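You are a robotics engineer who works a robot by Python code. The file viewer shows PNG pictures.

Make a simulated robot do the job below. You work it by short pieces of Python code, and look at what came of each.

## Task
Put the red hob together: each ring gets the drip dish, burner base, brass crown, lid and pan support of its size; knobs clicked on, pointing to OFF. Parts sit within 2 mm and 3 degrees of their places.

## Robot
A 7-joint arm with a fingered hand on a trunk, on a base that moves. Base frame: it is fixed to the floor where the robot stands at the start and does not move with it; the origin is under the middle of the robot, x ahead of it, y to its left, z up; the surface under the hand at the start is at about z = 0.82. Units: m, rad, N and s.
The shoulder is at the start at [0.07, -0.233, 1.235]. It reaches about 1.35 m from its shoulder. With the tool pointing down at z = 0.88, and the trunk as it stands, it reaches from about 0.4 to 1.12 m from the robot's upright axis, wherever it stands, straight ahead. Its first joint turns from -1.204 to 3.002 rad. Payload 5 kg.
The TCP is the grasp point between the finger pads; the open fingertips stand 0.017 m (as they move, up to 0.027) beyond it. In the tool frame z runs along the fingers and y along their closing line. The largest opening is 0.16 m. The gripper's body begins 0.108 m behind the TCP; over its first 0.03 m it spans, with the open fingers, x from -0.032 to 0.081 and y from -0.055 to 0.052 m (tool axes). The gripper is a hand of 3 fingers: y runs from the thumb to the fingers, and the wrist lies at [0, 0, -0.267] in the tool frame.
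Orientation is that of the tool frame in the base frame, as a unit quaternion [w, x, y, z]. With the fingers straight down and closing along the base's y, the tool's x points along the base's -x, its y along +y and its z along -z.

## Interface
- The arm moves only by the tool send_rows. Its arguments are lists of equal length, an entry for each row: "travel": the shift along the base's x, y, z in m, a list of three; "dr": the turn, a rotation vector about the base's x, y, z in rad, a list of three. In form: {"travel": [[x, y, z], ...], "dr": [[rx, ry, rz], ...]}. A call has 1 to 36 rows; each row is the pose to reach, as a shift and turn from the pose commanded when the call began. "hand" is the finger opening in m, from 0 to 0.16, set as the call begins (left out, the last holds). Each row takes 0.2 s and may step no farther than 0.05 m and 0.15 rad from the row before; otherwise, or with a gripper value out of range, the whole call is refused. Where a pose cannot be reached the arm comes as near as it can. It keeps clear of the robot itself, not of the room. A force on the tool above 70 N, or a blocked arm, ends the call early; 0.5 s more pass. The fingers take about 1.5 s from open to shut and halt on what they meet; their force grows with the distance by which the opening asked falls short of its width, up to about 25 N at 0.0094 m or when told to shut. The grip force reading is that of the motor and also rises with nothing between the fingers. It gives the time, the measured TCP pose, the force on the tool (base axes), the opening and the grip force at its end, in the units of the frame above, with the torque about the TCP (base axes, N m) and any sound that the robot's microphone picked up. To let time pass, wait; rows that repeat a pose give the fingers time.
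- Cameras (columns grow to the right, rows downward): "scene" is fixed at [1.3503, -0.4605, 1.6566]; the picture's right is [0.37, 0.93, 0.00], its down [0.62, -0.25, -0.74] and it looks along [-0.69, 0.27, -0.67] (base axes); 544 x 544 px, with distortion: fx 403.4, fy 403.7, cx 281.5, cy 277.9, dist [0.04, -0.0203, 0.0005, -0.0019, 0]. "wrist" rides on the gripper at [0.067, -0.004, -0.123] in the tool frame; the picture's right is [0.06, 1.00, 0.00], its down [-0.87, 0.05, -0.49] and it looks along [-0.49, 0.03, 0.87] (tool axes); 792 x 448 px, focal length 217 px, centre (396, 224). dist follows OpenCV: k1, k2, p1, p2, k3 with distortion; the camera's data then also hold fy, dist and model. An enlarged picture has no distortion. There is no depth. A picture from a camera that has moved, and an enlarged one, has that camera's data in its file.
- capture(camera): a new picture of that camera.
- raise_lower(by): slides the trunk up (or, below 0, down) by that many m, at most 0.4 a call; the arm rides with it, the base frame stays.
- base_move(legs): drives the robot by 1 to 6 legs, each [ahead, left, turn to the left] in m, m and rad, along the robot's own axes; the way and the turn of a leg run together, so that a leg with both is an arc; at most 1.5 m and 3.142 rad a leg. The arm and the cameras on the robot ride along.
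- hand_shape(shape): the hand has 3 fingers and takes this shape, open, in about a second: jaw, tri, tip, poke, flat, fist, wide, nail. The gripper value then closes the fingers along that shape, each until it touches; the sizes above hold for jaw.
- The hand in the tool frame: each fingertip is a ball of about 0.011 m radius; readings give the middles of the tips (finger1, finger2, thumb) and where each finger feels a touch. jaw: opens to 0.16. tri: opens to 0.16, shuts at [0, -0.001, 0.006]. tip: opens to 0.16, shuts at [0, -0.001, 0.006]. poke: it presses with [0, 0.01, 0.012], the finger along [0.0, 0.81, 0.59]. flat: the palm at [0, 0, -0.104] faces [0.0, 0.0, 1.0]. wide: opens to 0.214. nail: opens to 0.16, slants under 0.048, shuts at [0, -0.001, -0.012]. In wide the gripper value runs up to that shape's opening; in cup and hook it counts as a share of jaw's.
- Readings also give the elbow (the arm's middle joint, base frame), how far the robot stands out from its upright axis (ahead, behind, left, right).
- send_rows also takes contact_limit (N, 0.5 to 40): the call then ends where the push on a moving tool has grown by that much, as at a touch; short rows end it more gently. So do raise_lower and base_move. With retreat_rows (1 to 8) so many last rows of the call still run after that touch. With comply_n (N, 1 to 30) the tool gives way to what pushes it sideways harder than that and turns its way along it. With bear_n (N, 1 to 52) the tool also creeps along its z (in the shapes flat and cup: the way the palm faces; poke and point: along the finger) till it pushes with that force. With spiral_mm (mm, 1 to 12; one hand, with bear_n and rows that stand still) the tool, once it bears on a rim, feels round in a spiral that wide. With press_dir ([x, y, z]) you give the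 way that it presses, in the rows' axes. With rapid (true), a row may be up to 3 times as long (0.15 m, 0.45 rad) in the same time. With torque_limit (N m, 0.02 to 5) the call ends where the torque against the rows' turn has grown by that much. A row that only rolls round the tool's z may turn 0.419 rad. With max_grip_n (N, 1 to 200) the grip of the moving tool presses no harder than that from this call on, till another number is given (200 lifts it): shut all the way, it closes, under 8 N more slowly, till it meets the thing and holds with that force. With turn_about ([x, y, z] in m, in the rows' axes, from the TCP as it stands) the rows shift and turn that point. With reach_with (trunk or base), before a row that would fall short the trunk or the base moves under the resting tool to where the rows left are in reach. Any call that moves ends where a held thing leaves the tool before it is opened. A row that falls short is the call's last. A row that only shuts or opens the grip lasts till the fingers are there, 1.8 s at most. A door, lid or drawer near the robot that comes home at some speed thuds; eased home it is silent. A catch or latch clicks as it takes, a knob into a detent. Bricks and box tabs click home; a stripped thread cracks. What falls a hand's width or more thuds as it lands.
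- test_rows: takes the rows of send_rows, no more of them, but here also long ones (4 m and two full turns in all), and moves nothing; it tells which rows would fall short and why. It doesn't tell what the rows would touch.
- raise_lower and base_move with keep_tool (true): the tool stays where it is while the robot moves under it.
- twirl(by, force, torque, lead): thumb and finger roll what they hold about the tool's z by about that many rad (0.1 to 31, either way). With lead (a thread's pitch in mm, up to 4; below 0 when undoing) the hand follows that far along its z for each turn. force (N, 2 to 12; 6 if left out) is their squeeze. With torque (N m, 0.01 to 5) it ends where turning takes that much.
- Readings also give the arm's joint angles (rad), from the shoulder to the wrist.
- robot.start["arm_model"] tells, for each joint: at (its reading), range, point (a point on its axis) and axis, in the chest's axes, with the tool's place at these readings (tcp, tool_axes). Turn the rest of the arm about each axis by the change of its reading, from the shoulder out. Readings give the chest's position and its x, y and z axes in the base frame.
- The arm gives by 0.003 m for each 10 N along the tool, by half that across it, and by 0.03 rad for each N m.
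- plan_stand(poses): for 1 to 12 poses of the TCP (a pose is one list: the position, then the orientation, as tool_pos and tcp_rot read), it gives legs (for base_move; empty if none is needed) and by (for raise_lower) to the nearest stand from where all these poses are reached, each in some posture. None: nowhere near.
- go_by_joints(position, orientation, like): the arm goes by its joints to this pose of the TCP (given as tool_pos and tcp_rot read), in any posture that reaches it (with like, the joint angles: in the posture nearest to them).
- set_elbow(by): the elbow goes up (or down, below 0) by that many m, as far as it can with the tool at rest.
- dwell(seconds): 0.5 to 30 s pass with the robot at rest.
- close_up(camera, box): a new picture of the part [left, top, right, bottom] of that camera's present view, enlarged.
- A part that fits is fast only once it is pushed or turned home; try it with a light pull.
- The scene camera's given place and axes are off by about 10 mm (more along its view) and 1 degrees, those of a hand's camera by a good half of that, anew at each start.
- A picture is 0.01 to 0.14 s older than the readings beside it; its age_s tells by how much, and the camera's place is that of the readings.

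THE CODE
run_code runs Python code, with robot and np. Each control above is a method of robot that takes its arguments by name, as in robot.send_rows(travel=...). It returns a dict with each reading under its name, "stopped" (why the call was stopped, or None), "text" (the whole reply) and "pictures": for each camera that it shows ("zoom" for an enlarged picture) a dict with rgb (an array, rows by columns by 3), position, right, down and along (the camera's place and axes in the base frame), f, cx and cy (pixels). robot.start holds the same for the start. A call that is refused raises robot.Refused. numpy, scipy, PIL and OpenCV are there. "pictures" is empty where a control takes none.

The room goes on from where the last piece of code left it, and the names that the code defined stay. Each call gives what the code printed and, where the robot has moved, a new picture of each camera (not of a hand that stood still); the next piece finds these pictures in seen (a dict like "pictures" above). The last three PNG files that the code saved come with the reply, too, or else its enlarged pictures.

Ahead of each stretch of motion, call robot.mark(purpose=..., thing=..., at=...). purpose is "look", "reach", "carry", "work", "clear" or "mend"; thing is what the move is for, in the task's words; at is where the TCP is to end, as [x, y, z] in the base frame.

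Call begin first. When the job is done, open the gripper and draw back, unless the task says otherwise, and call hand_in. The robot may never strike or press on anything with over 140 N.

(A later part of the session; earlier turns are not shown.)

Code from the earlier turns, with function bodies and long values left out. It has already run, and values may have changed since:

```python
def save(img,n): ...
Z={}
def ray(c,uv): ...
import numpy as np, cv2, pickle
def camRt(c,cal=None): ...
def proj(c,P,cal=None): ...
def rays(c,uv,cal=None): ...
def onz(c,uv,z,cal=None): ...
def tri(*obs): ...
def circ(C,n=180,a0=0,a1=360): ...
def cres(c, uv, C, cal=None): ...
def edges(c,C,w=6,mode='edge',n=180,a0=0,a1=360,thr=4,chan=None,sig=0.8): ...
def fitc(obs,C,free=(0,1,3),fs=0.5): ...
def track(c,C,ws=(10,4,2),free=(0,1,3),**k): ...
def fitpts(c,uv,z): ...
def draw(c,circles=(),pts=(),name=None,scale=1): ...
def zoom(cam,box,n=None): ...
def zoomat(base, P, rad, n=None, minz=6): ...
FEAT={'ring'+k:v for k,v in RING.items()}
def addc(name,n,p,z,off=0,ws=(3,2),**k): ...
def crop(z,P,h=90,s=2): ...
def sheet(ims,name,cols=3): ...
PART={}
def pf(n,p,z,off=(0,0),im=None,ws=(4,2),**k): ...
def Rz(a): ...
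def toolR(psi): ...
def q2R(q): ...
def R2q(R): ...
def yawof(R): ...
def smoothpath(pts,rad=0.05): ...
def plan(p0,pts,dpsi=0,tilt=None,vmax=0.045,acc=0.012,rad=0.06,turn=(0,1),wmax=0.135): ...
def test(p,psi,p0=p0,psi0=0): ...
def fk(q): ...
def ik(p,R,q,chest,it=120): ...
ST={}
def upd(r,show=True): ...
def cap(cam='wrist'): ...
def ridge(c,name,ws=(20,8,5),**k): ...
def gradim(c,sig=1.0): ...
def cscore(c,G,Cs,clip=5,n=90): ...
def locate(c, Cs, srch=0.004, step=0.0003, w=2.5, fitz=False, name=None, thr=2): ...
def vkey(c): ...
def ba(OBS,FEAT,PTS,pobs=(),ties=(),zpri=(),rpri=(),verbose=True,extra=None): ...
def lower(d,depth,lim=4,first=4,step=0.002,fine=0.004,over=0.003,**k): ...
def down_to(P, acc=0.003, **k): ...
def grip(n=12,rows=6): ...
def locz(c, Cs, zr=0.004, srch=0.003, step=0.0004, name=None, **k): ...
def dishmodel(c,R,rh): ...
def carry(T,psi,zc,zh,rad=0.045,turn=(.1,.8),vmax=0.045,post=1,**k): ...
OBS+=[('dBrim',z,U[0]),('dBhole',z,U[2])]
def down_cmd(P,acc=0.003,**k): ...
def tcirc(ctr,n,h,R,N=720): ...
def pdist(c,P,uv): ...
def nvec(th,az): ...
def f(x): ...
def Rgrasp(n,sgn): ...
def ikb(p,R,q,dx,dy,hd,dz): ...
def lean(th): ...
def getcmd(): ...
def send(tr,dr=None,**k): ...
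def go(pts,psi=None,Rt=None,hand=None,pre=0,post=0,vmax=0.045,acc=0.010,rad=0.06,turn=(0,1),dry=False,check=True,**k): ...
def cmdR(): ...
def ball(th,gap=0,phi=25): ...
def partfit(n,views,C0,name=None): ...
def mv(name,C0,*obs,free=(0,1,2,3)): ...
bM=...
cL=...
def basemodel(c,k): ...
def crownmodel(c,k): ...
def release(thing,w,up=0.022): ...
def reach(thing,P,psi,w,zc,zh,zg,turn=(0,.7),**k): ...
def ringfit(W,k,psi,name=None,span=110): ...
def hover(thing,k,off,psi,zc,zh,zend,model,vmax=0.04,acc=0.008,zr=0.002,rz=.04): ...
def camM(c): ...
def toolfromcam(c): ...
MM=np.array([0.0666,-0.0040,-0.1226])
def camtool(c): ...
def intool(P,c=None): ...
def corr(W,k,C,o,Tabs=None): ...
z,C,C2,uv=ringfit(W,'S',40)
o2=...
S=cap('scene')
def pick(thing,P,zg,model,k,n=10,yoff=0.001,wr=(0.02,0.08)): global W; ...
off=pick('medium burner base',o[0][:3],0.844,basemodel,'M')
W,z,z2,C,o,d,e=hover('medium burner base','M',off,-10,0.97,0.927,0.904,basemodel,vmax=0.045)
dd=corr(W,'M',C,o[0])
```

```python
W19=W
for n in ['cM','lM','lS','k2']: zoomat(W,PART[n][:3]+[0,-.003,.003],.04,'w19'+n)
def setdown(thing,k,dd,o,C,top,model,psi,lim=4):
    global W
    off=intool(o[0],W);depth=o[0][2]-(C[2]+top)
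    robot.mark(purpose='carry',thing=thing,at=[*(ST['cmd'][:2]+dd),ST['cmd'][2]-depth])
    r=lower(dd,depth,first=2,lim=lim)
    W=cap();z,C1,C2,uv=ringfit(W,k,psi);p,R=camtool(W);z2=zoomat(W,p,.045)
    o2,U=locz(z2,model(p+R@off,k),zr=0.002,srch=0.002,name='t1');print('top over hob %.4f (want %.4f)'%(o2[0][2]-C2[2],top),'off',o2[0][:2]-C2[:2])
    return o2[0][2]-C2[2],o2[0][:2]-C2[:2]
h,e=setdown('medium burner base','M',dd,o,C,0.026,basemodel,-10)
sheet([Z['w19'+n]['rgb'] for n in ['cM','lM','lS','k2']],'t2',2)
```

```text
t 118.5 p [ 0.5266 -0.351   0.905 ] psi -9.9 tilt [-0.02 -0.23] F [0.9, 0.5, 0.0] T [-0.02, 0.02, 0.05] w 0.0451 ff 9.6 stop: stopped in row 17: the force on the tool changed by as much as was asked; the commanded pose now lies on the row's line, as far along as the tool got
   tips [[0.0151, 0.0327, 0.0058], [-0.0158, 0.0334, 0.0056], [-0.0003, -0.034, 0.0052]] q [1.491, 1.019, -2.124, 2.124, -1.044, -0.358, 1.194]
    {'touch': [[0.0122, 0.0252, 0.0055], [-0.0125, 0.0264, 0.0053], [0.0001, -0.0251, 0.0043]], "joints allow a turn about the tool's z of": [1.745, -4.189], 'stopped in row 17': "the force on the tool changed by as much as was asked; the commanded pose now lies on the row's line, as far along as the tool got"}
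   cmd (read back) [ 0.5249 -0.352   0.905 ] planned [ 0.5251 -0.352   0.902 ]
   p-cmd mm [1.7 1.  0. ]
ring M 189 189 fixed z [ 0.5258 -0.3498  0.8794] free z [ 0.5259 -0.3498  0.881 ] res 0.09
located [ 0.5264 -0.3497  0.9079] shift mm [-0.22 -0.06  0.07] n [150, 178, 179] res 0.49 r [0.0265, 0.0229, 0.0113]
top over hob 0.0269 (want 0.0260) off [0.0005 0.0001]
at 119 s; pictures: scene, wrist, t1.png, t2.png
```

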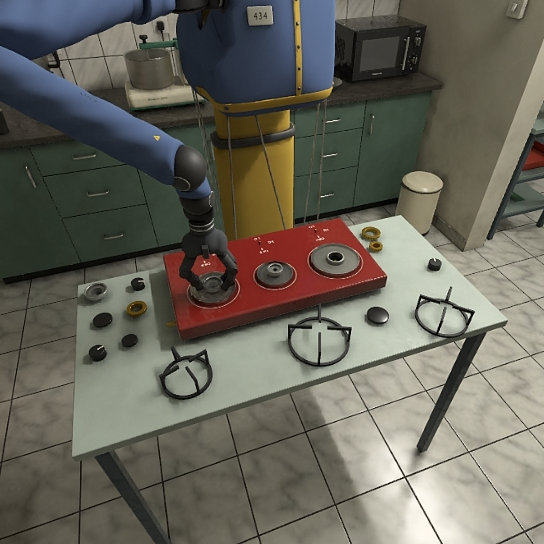

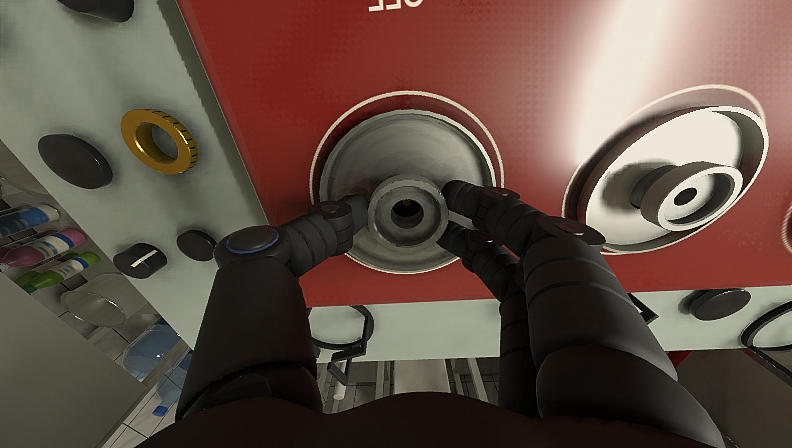

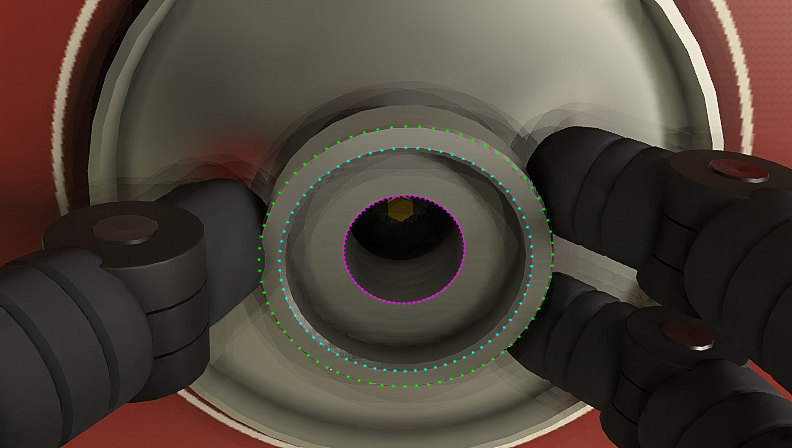

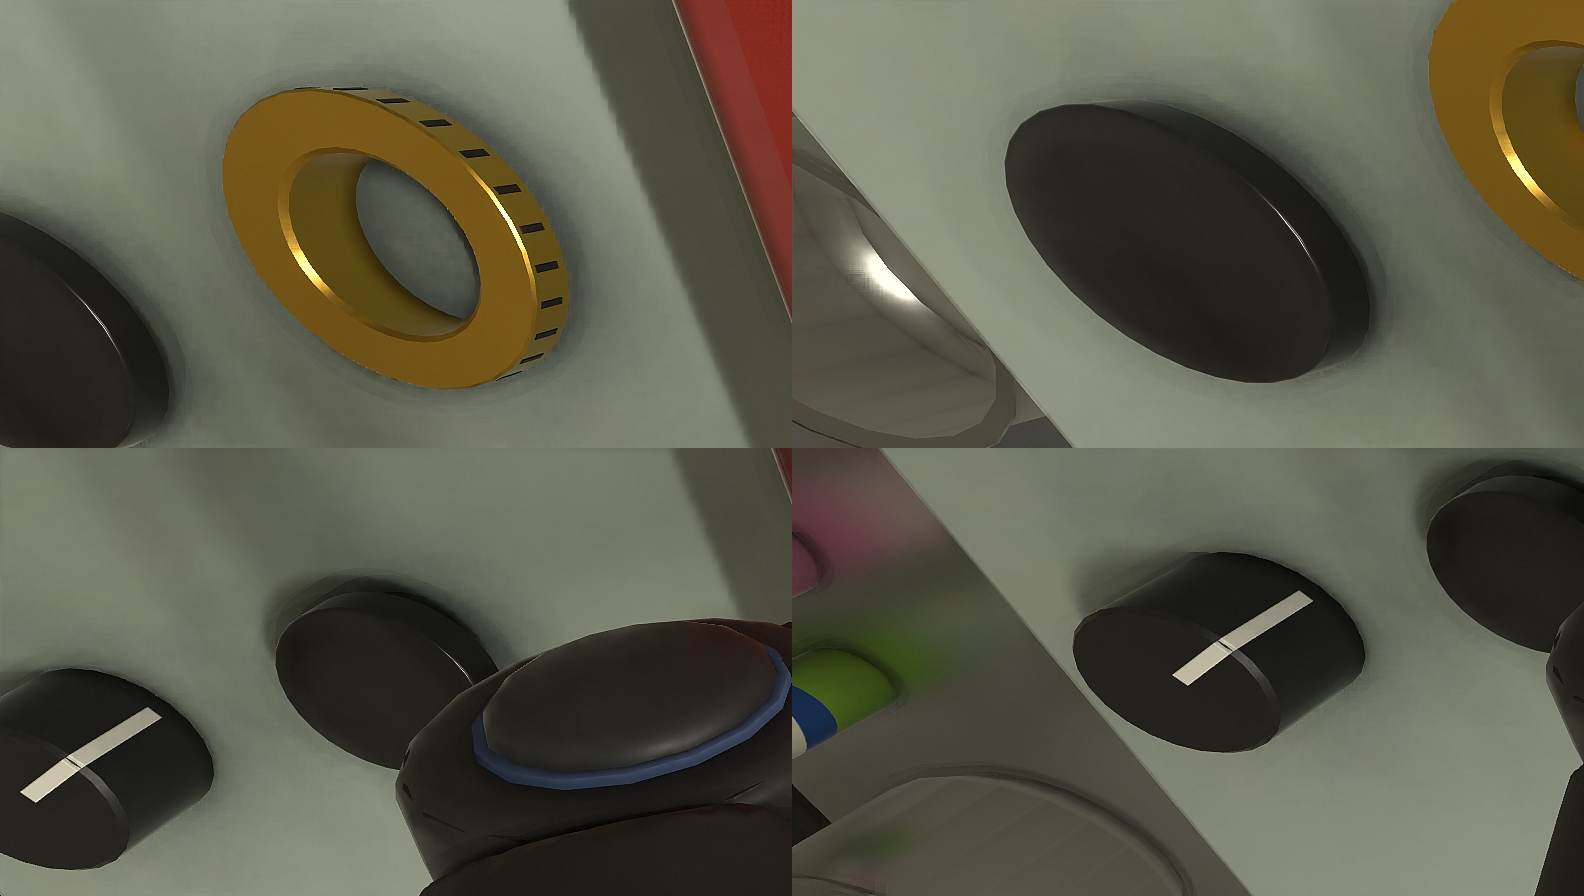

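```python
bL=pf('bL',[(37,195),(215,74),(315,135),(130,256)],0.8432);PART['bL']=bL
r=release('medium burner base',0.064)
r=reach('large burner base',bL,-35,0.084,0.95,0.874,0.844)
W=cap();z=zoomat(W,bL,.045,'w20')
o,U=locz(z,basemodel(bL,'L'),zr=0.002,srch=0.004,w=2.5,name='t1');print(intool(o[0]))
S=cap('scene');z=zoomat(S,FEAT['ringM'],.06);save(z['rgb'],'t2.png')
```

```text
bL [ 0.3627 -0.6618  0.8432  0.032 ] 153 0.2
t 120.7 p [ 0.5254 -0.3512  0.9268] psi -9.8 tilt [ 0.09 -0.24] F [0.3, -0.1, 0.2] T [-0.06, 0.0, 0.02] w 0.0632 ff 0.1 stop: None
   tips [[0.015, 0.0422, 0.0058], [-0.0157, 0.0429, 0.0074], [0.0004, -0.0434, 0.005]] q [1.517, 1.035, -2.108, 2.152, -1.08, -0.34, 1.213]
    {"joints allow a turn about the tool's z of": [1.745, -4.189]}
   p-cmd mm [ 0.5  0.8 -0.2]
t 124.6 p [ 0.3622 -0.6606  0.8759] psi -34.8 tilt [-0.22  0.07] F [0.4, 0.3, 0.1] T [-0.01, -0.02, 0.01] w 0.0835 ff 0.0 stop: None
   tips [[0.0149, 0.0522, 0.0058], [-0.0155, 0.0507, 0.0069], [-0.0001, -0.0542, 0.0051]] q [1.487, 1.648, -2.206, 2.005, -0.899, -0.284, 0.866]
    {"joints allow a turn about the tool's z of": [2.094, -3.84]}
   p-cmd mm [-0.5  1.2  1.9]
located [ 0.3637 -0.6618  0.8435] shift mm [-0.22  0.05  0.25] n [161, 168, 169] res 0.36 r [0.0315, 0.0279, 0.0163]
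[-0.0025 -0.0002  0.0309]
at 125 s; pictures: scene, wrist, t1.png, t2.png
```

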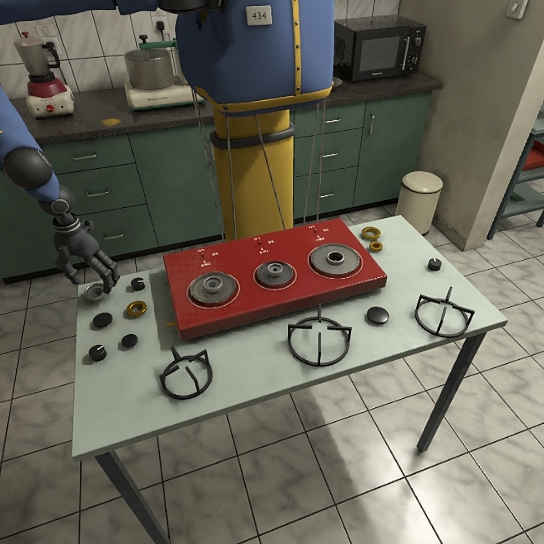

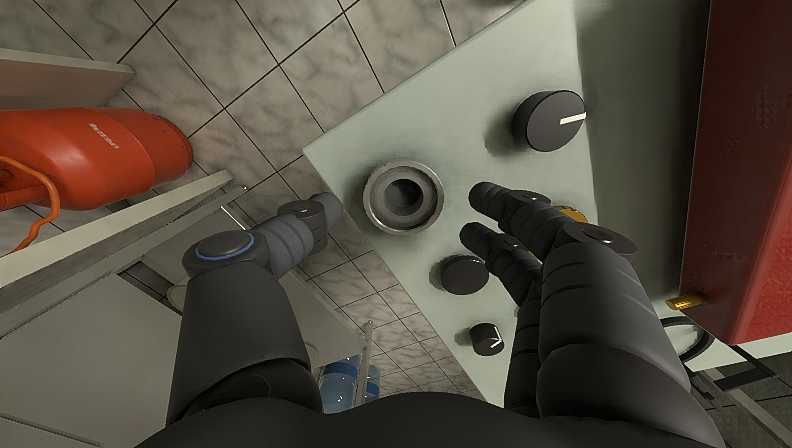

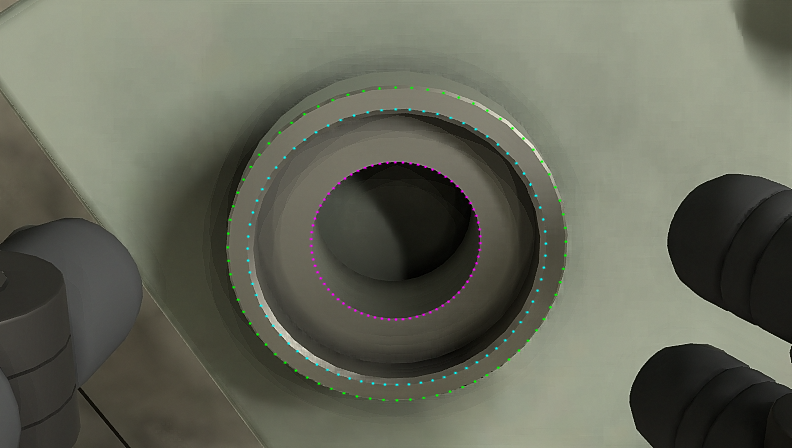

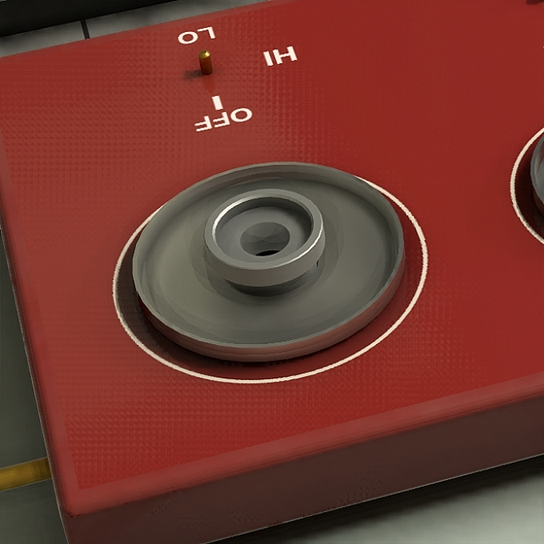

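```python
W20=W
for n in ['k1','lM','k2']: zoomat(W,PART[n][:3]+[0,-.004,.003],.04,'w20'+n)
off=pick('large burner base',o[0][:3],0.844,basemodel,'L')
W,z,z2,C,o,d,e=hover('large burner base','L',off,20,0.965,0.927,0.905,basemodel,vmax=0.045,rz=.045)
dd=corr(W,'L',C,o[0]);print(dd)
draw(z,[C]+o,name='t1')
```

```text
t 126.6 p [ 0.3636 -0.6639  0.8446] psi -34.8 tilt [-0.22  0.07] F [0.2, -0.2, 0.4] T [-0.05, 0.01, 0.01] w 0.0835 ff 0.1 stop: None
   tips [[0.0149, 0.0522, 0.0058], [-0.0155, 0.0507, 0.0069], [-0.0001, -0.0542, 0.0051]] q [1.44, 1.602, -2.238, 1.958, -0.81, -0.279, 0.853]
    {"joints allow a turn about the tool's z of": [2.094, -3.84]}
   p-cmd mm [ 0.5 -1.3  0.6]
t 129.2 p [ 0.3635 -0.6638  0.8445] psi -34.8 tilt [-0.22  0.07] F [0.0, -0.8, 0.7] T [0.04, 0.01, -0.03] w 0.0554 ff 10.0 stop: None
   tips [[0.0156, 0.0395, 0.0055], [-0.015, 0.0375, 0.0061], [0.0003, -0.039, 0.006]] q [1.438, 1.602, -2.238, 1.958, -0.81, -0.281, 0.853]
    {'mean force': [-0.04, 0.01, 0.05], 'touch': [[0.011, 0.0314, 0.0059], [-0.0121, 0.0296, 0.0059], [0.0, -0.0307, 0.0048]], "joints allow a turn about the tool's z of": [2.094, -3.84]}
   p-cmd mm [ 0.4 -1.2  0.5]
located [ 0.3644 -0.6632  0.8447] shift mm [-0.2   0.13  0.27] n [146, 167, 158] res 0.50 r [0.0315, 0.028, 0.0163]
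off [-0.0004  0.0009 -0.0007]
t 134.3 p [0.5427 0.0184 0.9279] psi 20.0 tilt [ 0.25 -0.07] F [0.4, 0.4, 0.1] T [0.01, -0.01, 0.02] w 0.055 ff 10.3 stop: None
   tips [[0.0156, 0.0377, 0.0062], [-0.015, 0.0375, 0.0061], [0.0003, -0.039, 0.006]] q [1.473, 0.3, -2.014, 2.012, -1.173, -0.286, 1.328]
    {'touch': [[0.0106, 0.0313, 0.0072], [-0.0126, 0.0305, 0.0058], [0.0002, -0.0304, 0.0047]], "joints allow a turn about the tool's z of": [1.745, -4.538]}
   p-cmd mm [ 1.8 -0.6  0.9]
ring L 190 190 fixed z [0.5408 0.0201 0.8795] free z [0.5407 0.02   0.8794] res 0.08
located [0.5427 0.0197 0.928 ] shift mm [-0.11  0.01  0.42] n [152, 171, 180] res 0.58 r [0.0315, 0.028, 0.0163]
in tool [ 0.2426  0.6634 -0.0858]
d [-0.002   0.0003] d fixed z [-0.002   0.0004] p-cmd [ 0.0018 -0.0006]
d [-0.002   0.0003] e [ 0.0016 -0.0006] rel [-0.0009 -0.0001] abs [-0.0003 -0.0002] in tool [-0.0008  0.0011 -0.0005]
[-0.0007 -0.0001]
at 134 s; pictures: scene, wrist, t3.png, t1.png
```

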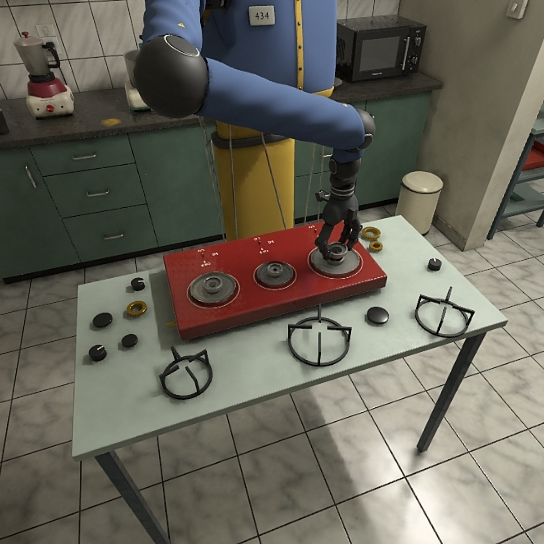

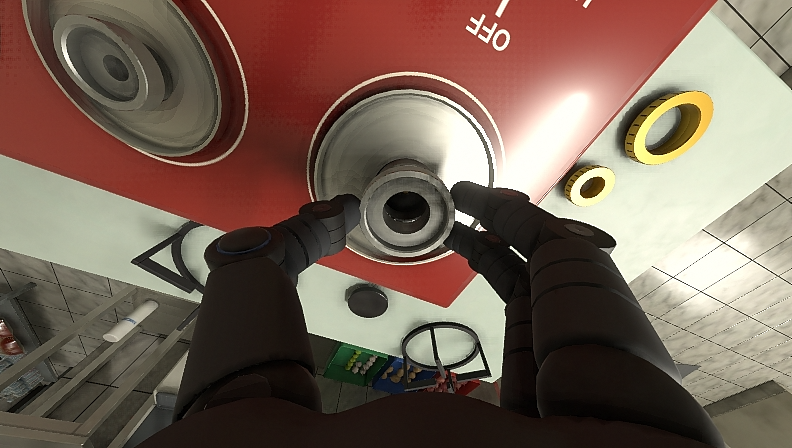

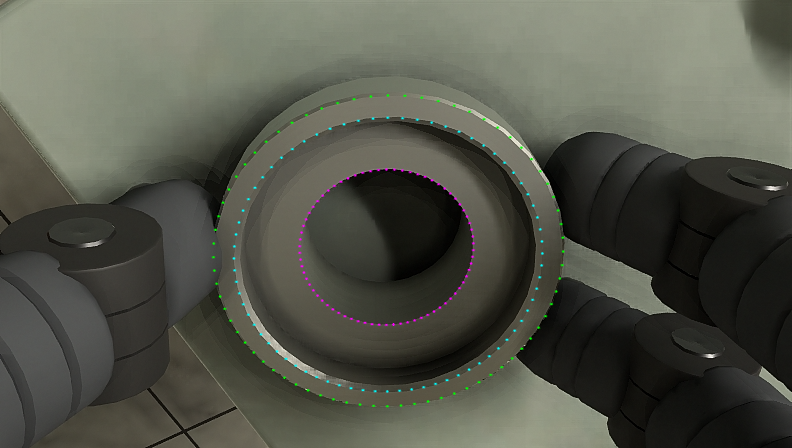

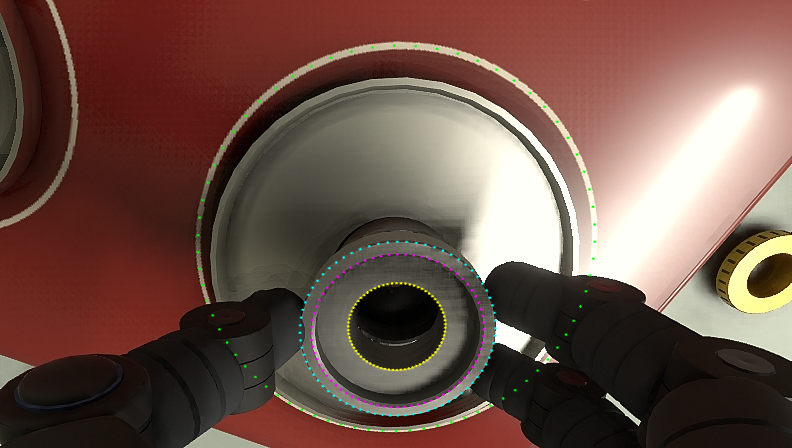

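```python
h,e=setdown('large burner base','L',dd,o,C,0.026,basemodel,20)
assert h<0.0285 and np.linalg.norm(e)<0.0015
r=release('large burner base',0.076)
cL=PART['cL'];cL[2]=0.8332
r=reach('large brass crown',cL,-25,0.080,0.95,0.866,0.8375)
W=cap();z=zoomat(W,cL,.045,'w21')
o,U=locz(z,crownmodel(cL,'L'),zr=0.002,srch=0.003,w=2.5,name='t2');print(intool(o[0]))
S=cap('scene');z=zoomat(S,[0.47,0.12,0.88],.16);save(z['rgb'],'t3.png')
```

```text
t 136.8 p [0.5407 0.0192 0.9158] psi 20.0 tilt [ 0.25 -0.07] F [-2.1, -1.2, 1.5] T [-0.05, 0.03, -0.05] w 0.0551 ff 10.1 stop: stopped in row 10: the force on the tool changed by as much as was asked; the commanded pose now lies on the row's line, as far along as the tool got
   tips [[0.0153, 0.0379, 0.0055], [-0.0147, 0.0364, 0.006], [0.0003, -0.039, 0.006]] q [1.456, 0.297, -2.019, 1.998, -1.166, -0.302, 1.316]
    {'touch': [[0.0112, 0.0309, 0.0061], [-0.0122, 0.0298, 0.0042], [-0.0009, -0.0301, 0.0045]], "joints allow a turn about the tool's z of": [1.745, -4.363], 'stopped in row 10': "the force on the tool changed by as much as was asked; the commanded pose now lies on the row's line, as far along as the tool got"}
   cmd (read back) [0.5406 0.0195 0.9148] planned [0.5402 0.0189 0.901 ]
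   p-cmd mm [ 0.1 -0.3  1. ]
ring L 178 178 fixed z [0.5411 0.019  0.8795] free z [0.5411 0.019  0.8798] res 0.08
located [0.5403 0.0186 0.9184] shift mm [ 0.03  0.06 -0.08] n [76, 96, 164] res 1.17 r [0.0316, 0.0278, 0.0164]
top over hob 0.0386 (want 0.0260) off [-0.0008 -0.0004]
Traceback (most recent call last):
  File "code58", line 3, in <module>
    assert h<0.0285 and np.linalg.norm(e)<0.0015
           ^^^^^^^^^^^^^^^^^^^^^^^^^^^^^^^^^^^^^
AssertionError
at 137 s; pictures: scene, wrist, t1.png
```

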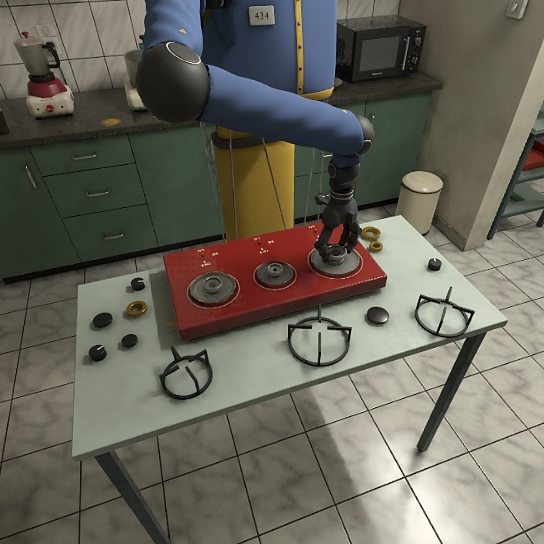

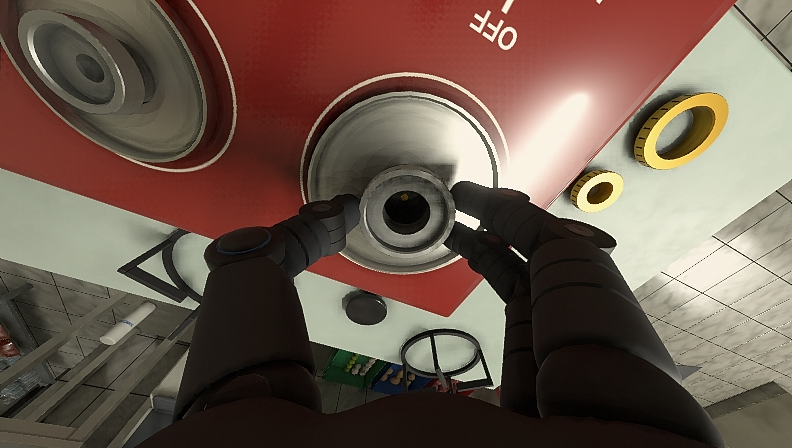

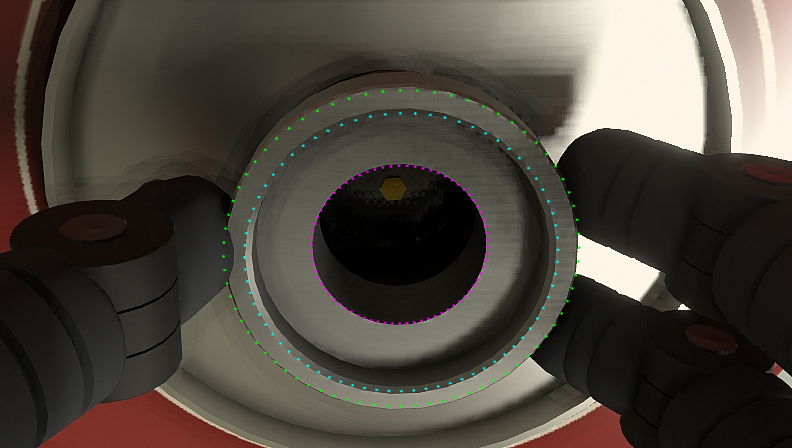

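```python
robot.mark(purpose='carry',thing='large burner base',at=[0.5397,0.0189,0.904])
zs=[0,0.0005,0.0015,0.003,0.005,0.007,0.008,0.009,0.010,0.011,0.012,0.013]
r=send([[-0.0009,-0.0005,-zz] for zz in zs],contact_limit=5)
def seatcheck(k,model,off,psi,top):
    global W
    W=cap();z,C1,C2,uv=ringfit(W,k,psi);p,R=camtool(W);z2=zoomat(W,p,.045)
    o2,U=locz(z2,model(p+R@off,k),zr=0.002,srch=0.002,name='t1');print('top over hob %.4f (want %.4f)'%(o2[0][2]-C2[2],top),'off',o2[0][:2]-C2[:2])
    return o2[0][2]-C2[2],o2[0][:2]-C2[:2]
h,e=seatcheck('L',basemodel,off,20,.026)
```

```text
t 139.8 p [0.5411 0.0177 0.9052] psi 20.0 tilt [ 0.25 -0.07] F [-0.5, 1.0, 1.3] T [0.0, 0.03, 0.05] w 0.0554 ff 10.0 stop: stopped in row 12: the force on the tool changed by as much as was asked; the commanded pose now lies on the row's line, as far along as the tool got
   tips [[0.0153, 0.0379, 0.0055], [-0.0145, 0.0372, 0.0058], [0.0003, -0.039, 0.006]] q [1.442, 0.3, -2.025, 1.988, -1.159, -0.314, 1.304]
    {'touch': [[0.0107, 0.0311, 0.0059], [-0.0118, 0.0311, 0.0037], [0.0004, -0.0298, 0.005]], "joints allow a turn about the tool's z of": [1.745, -4.363], 'stopped in row 12': "the force on the tool changed by as much as was asked; the commanded pose now lies on the row's line, as far along as the tool got"}
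   cmd (read back) [0.5397 0.0191 0.9042] planned [0.5397 0.019  0.9018]
   p-cmd mm [ 1.4 -1.4  1. ]
ring L 169 169 fixed z [0.5404 0.0191 0.8795] free z [0.5404 0.0191 0.8795] res 0.08
located [0.5401 0.0181 0.9067] shift mm [ 0.19  0.21 -0.27] n [155, 174, 180] res 0.55 r [0.0315, 0.028, 0.0163]
top over hob 0.0272 (want 0.0260) off [-0.0003 -0.001 ]
at 140 s; pictures: scene, wrist, t1.png
```

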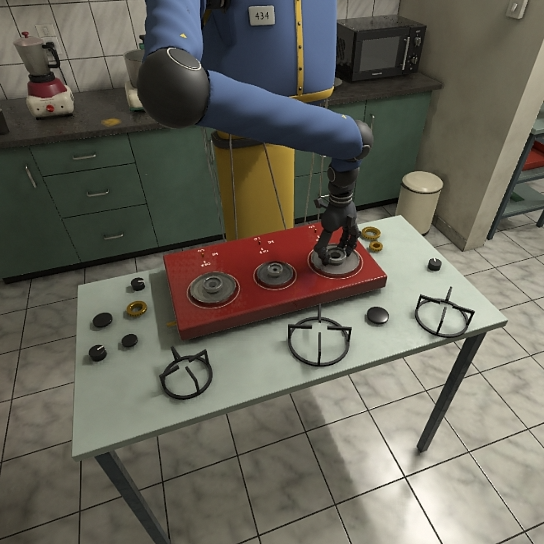

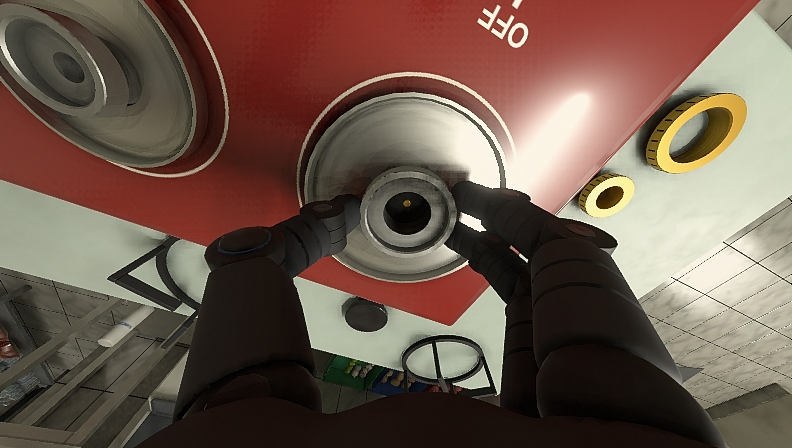

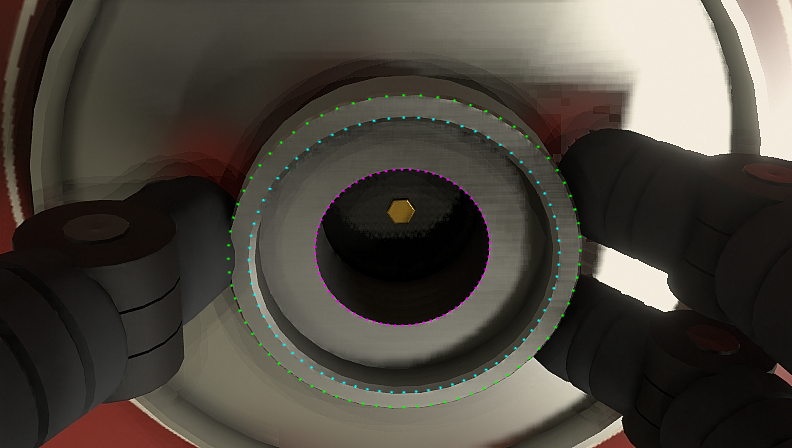

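```python
r=release('large burner base',0.076)
cL=PART['cL'];cL[2]=0.8332
r=reach('large brass crown',cL,-25,0.080,0.95,0.866,0.8375)
W=cap();z=zoomat(W,cL,.045,'w21')
o,U=locz(z,crownmodel(cL,'L'),zr=0.002,srch=0.003,w=2.5,name='t2');print(intool(o[0]))
S=cap('scene');z=zoomat(S,[0.47,0.12,0.88],.16);save(z['rgb'],'t3.png')
```

```text
t 142.0 p [0.5402 0.0177 0.9256] psi 19.9 tilt [ 0.49 -0.15] F [0.1, -0.9, 0.5] T [-0.02, 0.03, 0.03] w 0.0755 ff 0.1 stop: None
   tips [[0.0152, 0.0475, 0.0059], [-0.0151, 0.0484, 0.0077], [0.0, -0.0496, 0.0049]] q [1.464, 0.302, -2.005, 2.014, -1.182, -0.295, 1.328]
    {"joints allow a turn about the tool's z of": [1.745, -4.538]}
   p-cmd mm [ 0.5 -1.4 -0.6]
t 145.5 p [0.4024 0.2325 0.8668] psi -24.8 tilt [ 0.11 -0.02] F [-0.6, -0.9, 0.2] T [-0.01, 0.01, -0.02] w 0.0792 ff 0.0 stop: None
   tips [[0.0149, 0.0503, 0.0057], [-0.0158, 0.0495, 0.0071], [-0.0008, -0.0517, 0.005]] q [1.351, -0.168, -2.059, 1.838, -1.187, -0.33, 2.431]
    {"joints allow a turn about the tool's z of": [0.524, -5.585]}
   p-cmd mm [-0.6 -0.7  0.8]
located [0.402  0.2319 0.8351] shift mm [-0.01 -0.13 -0.07] n [163, 172] res 0.52 r [0.0317, 0.0224]
[-0.0003 -0.0015  0.0323]
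at 146 s; pictures: scene, wrist, t2.png, t3.png
```

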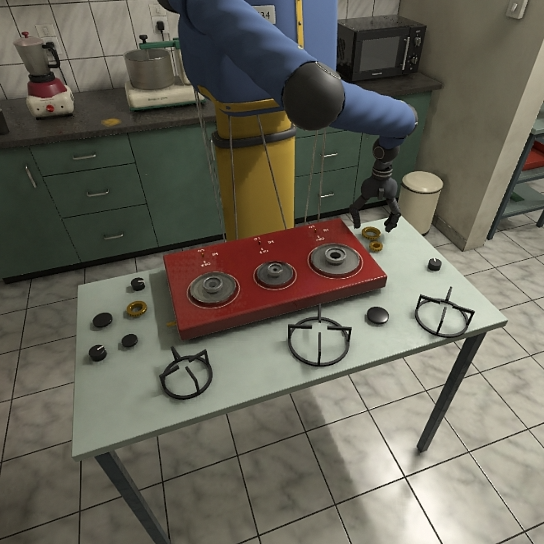

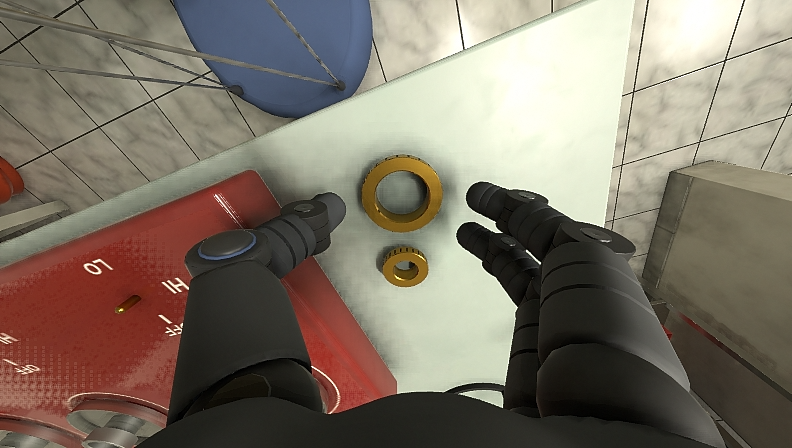

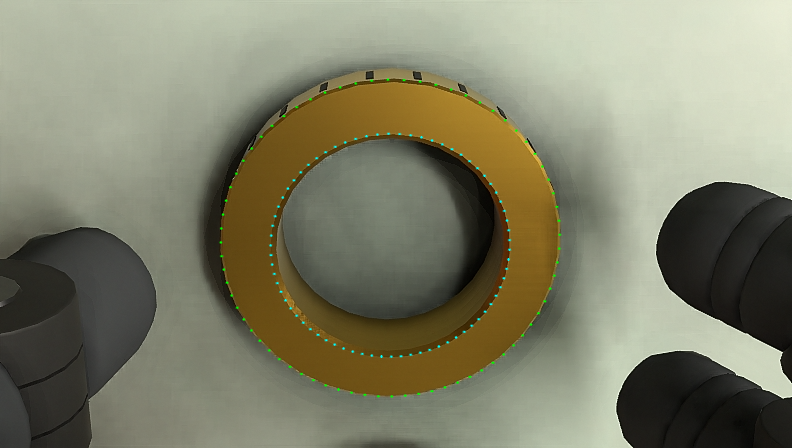

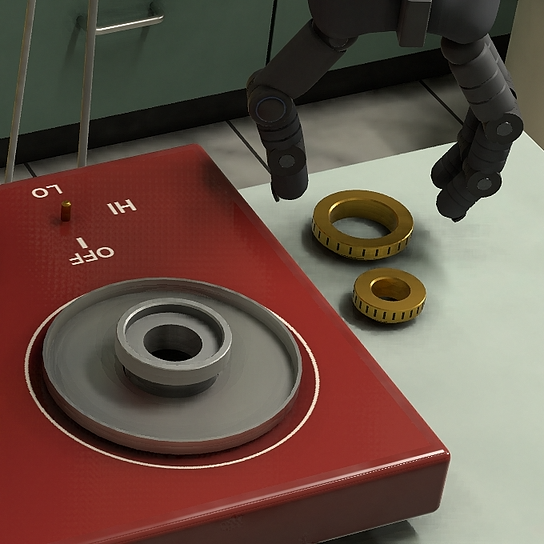

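```python
def touchdown(T,zt,lim=3.5,over=0.004):
    c=ST['cmd'];H=c[2]-zt;zs=[0.002]
    while zs[-1]<H+over:
        left=H-zs[-1];zs.append(zs[-1]+(0.005 if left>0.010 else 0.003 if left>0.005 else 0.001))
    d=np.array(T[:2])-c[:2]
    return send([[d[0]*min(1,(i+1)/3),d[1]*min(1,(i+1)/3),-zz] for i,zz in enumerate(zs)],contact_limit=lim)
def picklow(thing,P,model,k,n=10,yoff=0.001,bear=3,wr=(0.02,0.08),zt=0.8375):
    global W
    T=np.array(P[:2])-(ST['Rc']@[0,yoff,0])[:2]
    robot.mark(purpose='reach',thing=thing,at=[T[0],T[1],zt])
    r=touchdown(T,zt)
    r=send([[0,0,0]]*6,hand=0.0,max_grip_n=n,**({'bear_n':bear} if bear else {}))
    W=cap();z=zoomat(W,P,.045)
    o,U=locz(z,model(P,k),zr=0.002,w=2.5,name='t3');off=intool(o[0]);print('off',off)
    return off
off=picklow('large brass crown',o[0][:3],crownmodel,'L',bear=0)
```

```text
t 148.2 p [0.4024 0.2302 0.839 ] psi -25.0 tilt [ 0.22 -0.05] F [0.6, 0.3, 0.1] T [0.03, -0.05, -0.03] w 0.0792 ff 0.0 stop: stopped in row 11: the force on the tool changed by as much as was asked; the commanded pose now lies on the row's line, as far along as the tool got
   tips [[0.0149, 0.0503, 0.0057], [-0.0152, 0.0508, 0.0058], [-0.0008, -0.0517, 0.005]] q [1.323, -0.168, -2.094, 1.806, -1.154, -0.354, 2.4]
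    {'touch': [None, [-0.0154, 0.0522, 0.0189], None], "joints allow a turn about the tool's z of": [0.698, -5.585], 'stopped in row 11': "the force on the tool changed by as much as was asked; the commanded pose now lies on the row's line, as far along as the tool got"}
   cmd (read back) [0.4009 0.2299 0.8385] planned [0.4016 0.231  0.833 ]
   p-cmd mm [1.5 0.3 0.5]
t 150.3 p [0.4023 0.2301 0.839 ] psi -25.0 tilt [ 0.22 -0.05] F [-1.3, -0.3, 0.3] T [0.04, -0.05, 0.02] w 0.0557 ff 10.1 stop: None
   tips [[0.0151, 0.0396, 0.0064], [-0.0148, 0.0398, 0.0057], [0.0006, -0.0387, 0.005]] q [1.323, -0.166, -2.094, 1.806, -1.152, -0.354, 2.4]
    {'mean force': [0.18, 0.27, 0.59], 'touch': [[0.0128, 0.0317, 0.0066], [-0.0112, 0.0329, 0.008], [-0.0009, -0.0292, 0.0049]], "joints allow a turn about the tool's z of": [0.698, -5.585]}
   p-cmd mm [1.4 0.2 0.5]
located [0.4021 0.2316 0.8339] shift mm [ 0.2   0.06 -0.27] n [128, 174] res 0.55 r [0.0318, 0.0224]
off [0.0004 0.0022 0.0044]
at 150 s; pictures: scene, wrist, t3.png
```

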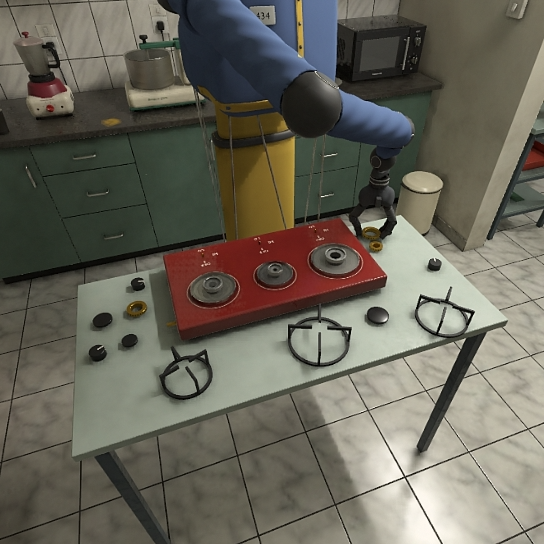

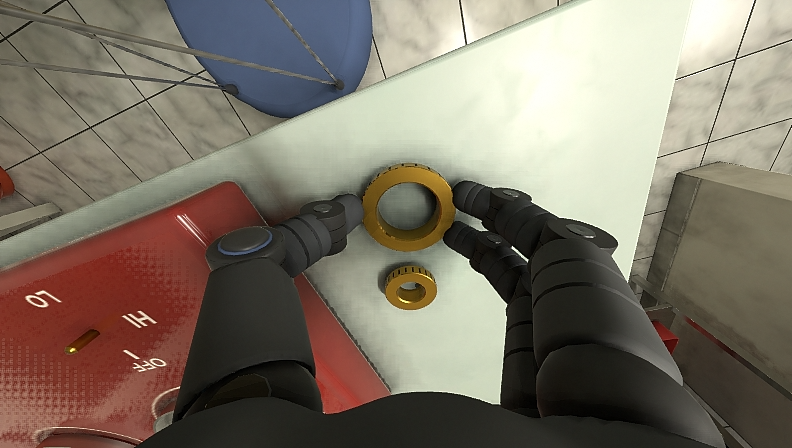

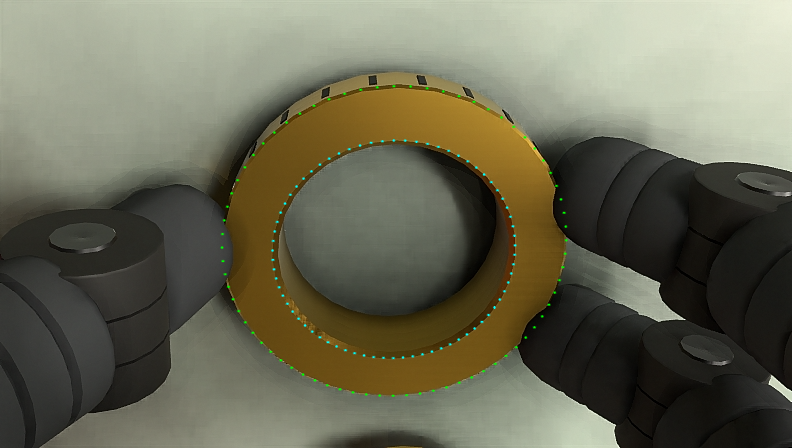

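```python
def hover(thing,k,off,psi,zc,zh,zend,model,vmax=0.04,acc=0.007,zr=0.002,rz=.045):
    global W
    T=FEAT['ring'+k][:2]-(toolR(psi)@off)[:2]
    robot.mark(purpose='carry',thing=thing,at=[T[0],T[1],zend])
    r=carry(T,psi,zc,zh,acc=acc,rad=0.03,vmax=vmax)
    assert not r['stopped']
    W=cap();z,C,C2,uv=ringfit(W,k,psi);OBS.append(('ring'+k,z,uv))
    p,R=camtool(W);c=p+R@off;z2=zoomat(W,c,rz)
    o,U=locz(z2,model(c,k),zr=zr,srch=0.0016,w=2.5)
    dd=corr(W,k,C2,o[0]);print('correction',dd)
    return z,z2,C2,o,dd
z,z2,C,o,dd=hover('large brass crown','L',off,30,0.968,0.9335,0.9185,crownmodel)
draw(z2,o+[[C[0],C[1],C[2]+.0265,.0319],[C[0],C[1],C[2]+.0265,.028]],name='t1')
```

```text
t 154.4 p [0.5418 0.0184 0.9321] psi 29.9 tilt [0.11 0.03] F [-0.3, -0.7, -1.3] T [-0.02, -0.02, 0.02] w 0.0556 ff 10.1 stop: None
   tips [[0.0154, 0.0406, 0.0067], [-0.0148, 0.0398, 0.0057], [0.0006, -0.0387, 0.005]] q [1.585, 0.244, -2.14, 2.032, -1.047, -0.232, 1.199]
    {'touch': [[0.0131, 0.0315, 0.0061], [-0.0111, 0.0317, 0.0056], [-0.0011, -0.0288, 0.0047]], "joints allow a turn about the tool's z of": [1.92, -4.363]}
   p-cmd mm [-0.6  0.1 -1.4]
ring L 194 194 fixed z [0.5414 0.0205 0.8795] free z [0.5414 0.0205 0.8791] res 0.08
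located [0.541  0.0203 0.929 ] shift mm [-0.13 -0.    0.25] n [115, 176] res 0.44 r [0.0317, 0.0224]
d [0.0004 0.0002] e [-0.0002  0.0002] rel [0.0002 0.0003] abs [ 0.0001 -0.    ] in tool [0.0005 0.0022 0.0041]
correction [0.0002 0.0002]
at 154 s; pictures: scene, wrist, t1.png
```

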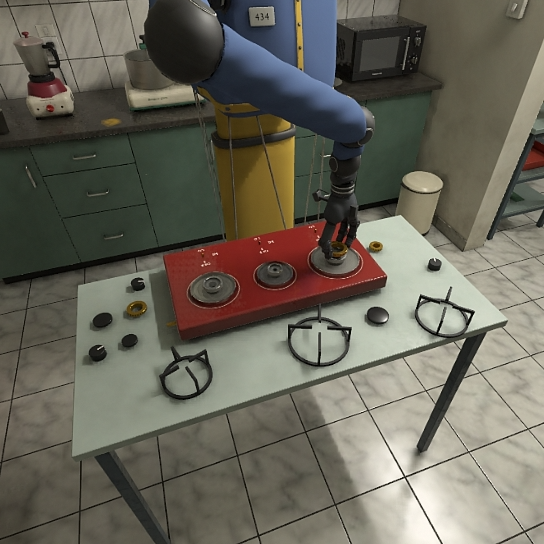

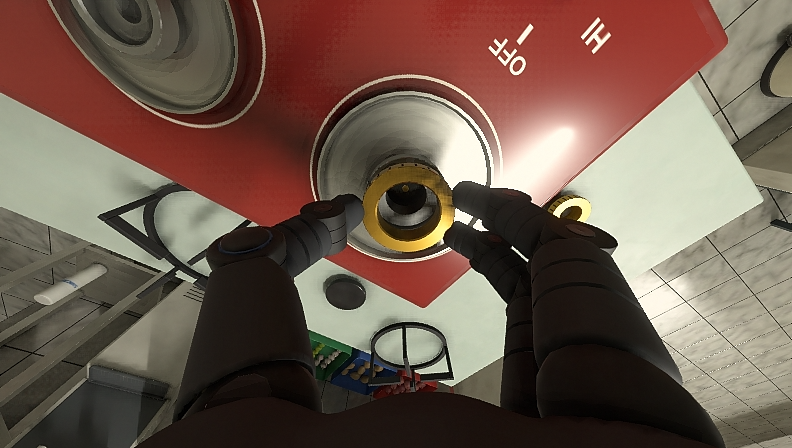

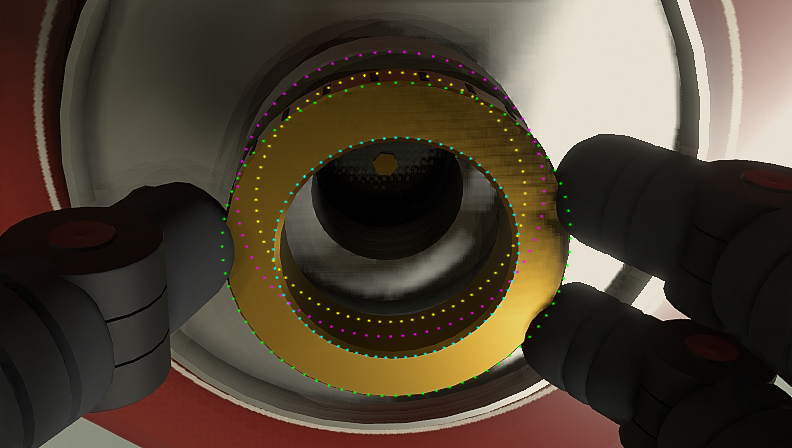

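```python
h,e=setdown('large brass crown','L',dd+[-0.0001,-0.0003],o,C,0.0345,crownmodel,30)
S=cap('scene');z=zoomat(S,[0.541,0.02,0.9],.05);save(z['rgb'],'t2.png')
```

```text
t 156.7 p [0.5433 0.019  0.9235] psi 29.9 tilt [0.11 0.03] F [-1.8, 0.0, -0.3] T [0.0, -0.01, 0.01] w 0.0556 ff 10.0 stop: stopped in row 9: the force on the tool changed by as much as was asked; the commanded pose now lies on the row's line, as far along as the tool got
   tips [[0.0154, 0.0406, 0.0067], [-0.0148, 0.0398, 0.0057], [0.0006, -0.0387, 0.005]] q [1.569, 0.243, -2.145, 2.014, -1.042, -0.241, 1.187]
    {'touch': [[0.0131, 0.0313, 0.0057], [-0.0116, 0.0326, 0.0069], [-0.0013, -0.0294, 0.0049]], "joints allow a turn about the tool's z of": [1.92, -4.189], 'stopped in row 9': "the force on the tool changed by as much as was asked; the commanded pose now lies on the row's line, as far along as the tool got"}
   cmd (read back) [0.5438 0.0183 0.9234] planned [0.5425 0.0182 0.9145]
   p-cmd mm [-0.5  0.7  0.1]
ring L 188 188 fixed z [0.5397 0.0197 0.8795] free z [0.5395 0.0196 0.8787] res 0.09
located [0.5403 0.0201 0.9197] shift mm [-0.16 -0.15  0.52] n [103, 155] res 1.05 r [0.0318, 0.0223]
top over hob 0.0410 (want 0.0345) off [0.0008 0.0005]
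at 157 s; pictures: scene, wrist, t1.png, t2.png
```

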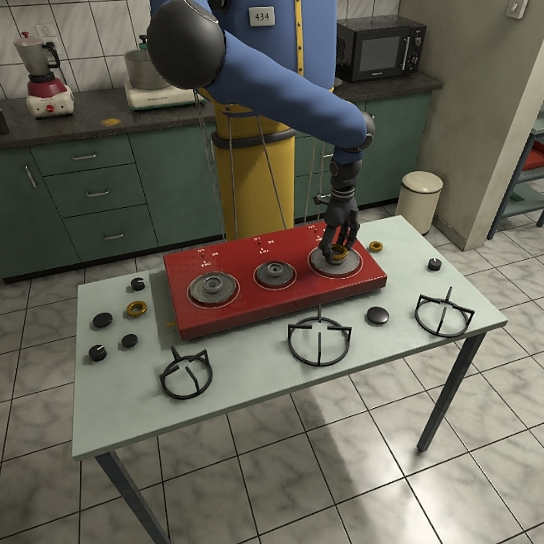

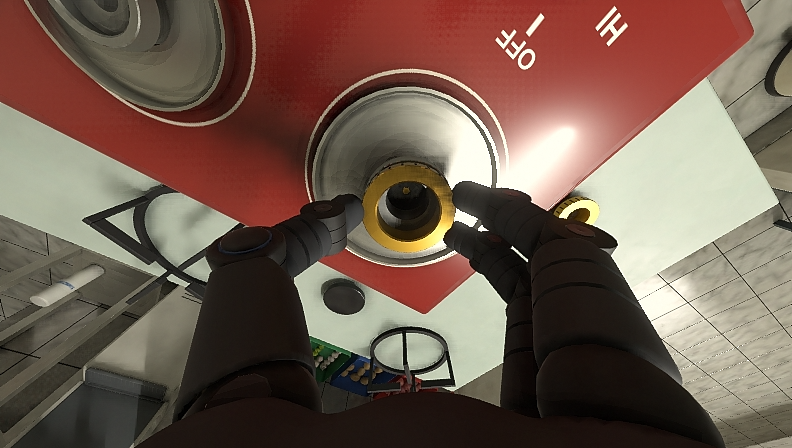

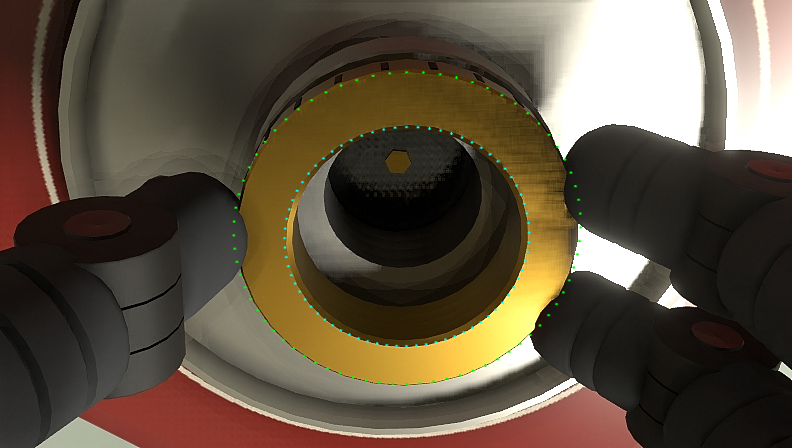

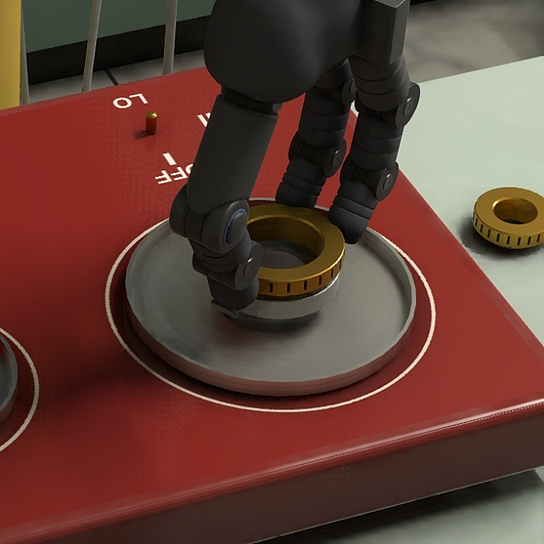

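```python
print([getcmd().round(4).tolist() for i in range(3)])
robot.mark(purpose='carry',thing='large brass crown',at=[0.5423,0.0179,0.918])
zs=[0,0.0005,0.0015,0.0025,0.0035,0.0045,0.0055,0.0065,0.0075,0.0085]
r=send([[-0.0014,-0.0004,-zz] for zz in zs],contact_limit=4)
h,e=seatcheck('L',crownmodel,off,30,.0345)
S=cap('scene');z=zoomat(S,[0.541,0.02,0.9],.05);save(z['rgb'],'t2.png')
```

```text
[[0.5438, 0.0183, 0.9234], [0.5438, 0.0183, 0.9234], [0.5438, 0.0183, 0.9234]]
t 158.8 p [0.5415 0.0179 0.9189] psi 29.9 tilt [0. 0.] F [1.1, 1.4, 1.2] T [0.01, -0.02, 0.0] w 0.0556 ff 10.2 stop: stopped in row 8: the force on the tool changed by as much as was asked; the commanded pose now lies on the row's line, as far along as the tool got
   tips [[0.0149, 0.0394, 0.0057], [-0.0148, 0.0398, 0.0057], [0.0006, -0.0387, 0.005]] q [1.564, 0.243, -2.147, 2.012, -1.04, -0.246, 1.183]
    {'touch': [[0.0124, 0.0316, 0.0063], [-0.0107, 0.0323, 0.0061], [-0.001, -0.0282, 0.0051]], "joints allow a turn about the tool's z of": [1.92, -4.189], 'stopped in row 8': "the force on the tool changed by as much as was asked; the commanded pose now lies on the row's line, as far along as the tool got"}
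   cmd (read back) [0.5419 0.0181 0.9193] planned [0.5424 0.0179 0.9149]
   p-cmd mm [-0.4 -0.2 -0.4]
ring L 186 186 fixed z [0.5396 0.0204 0.8795] free z [0.5397 0.0204 0.8798] res 0.09
located [0.5401 0.0206 0.9157] shift mm [0.08 0.   0.26] n [116, 177] res 0.27 r [0.0317, 0.0224]
top over hob 0.0360 (want 0.0345) off [0.0004 0.0002]
at 159 s; pictures: scene, wrist, t1.png, t2.png
```

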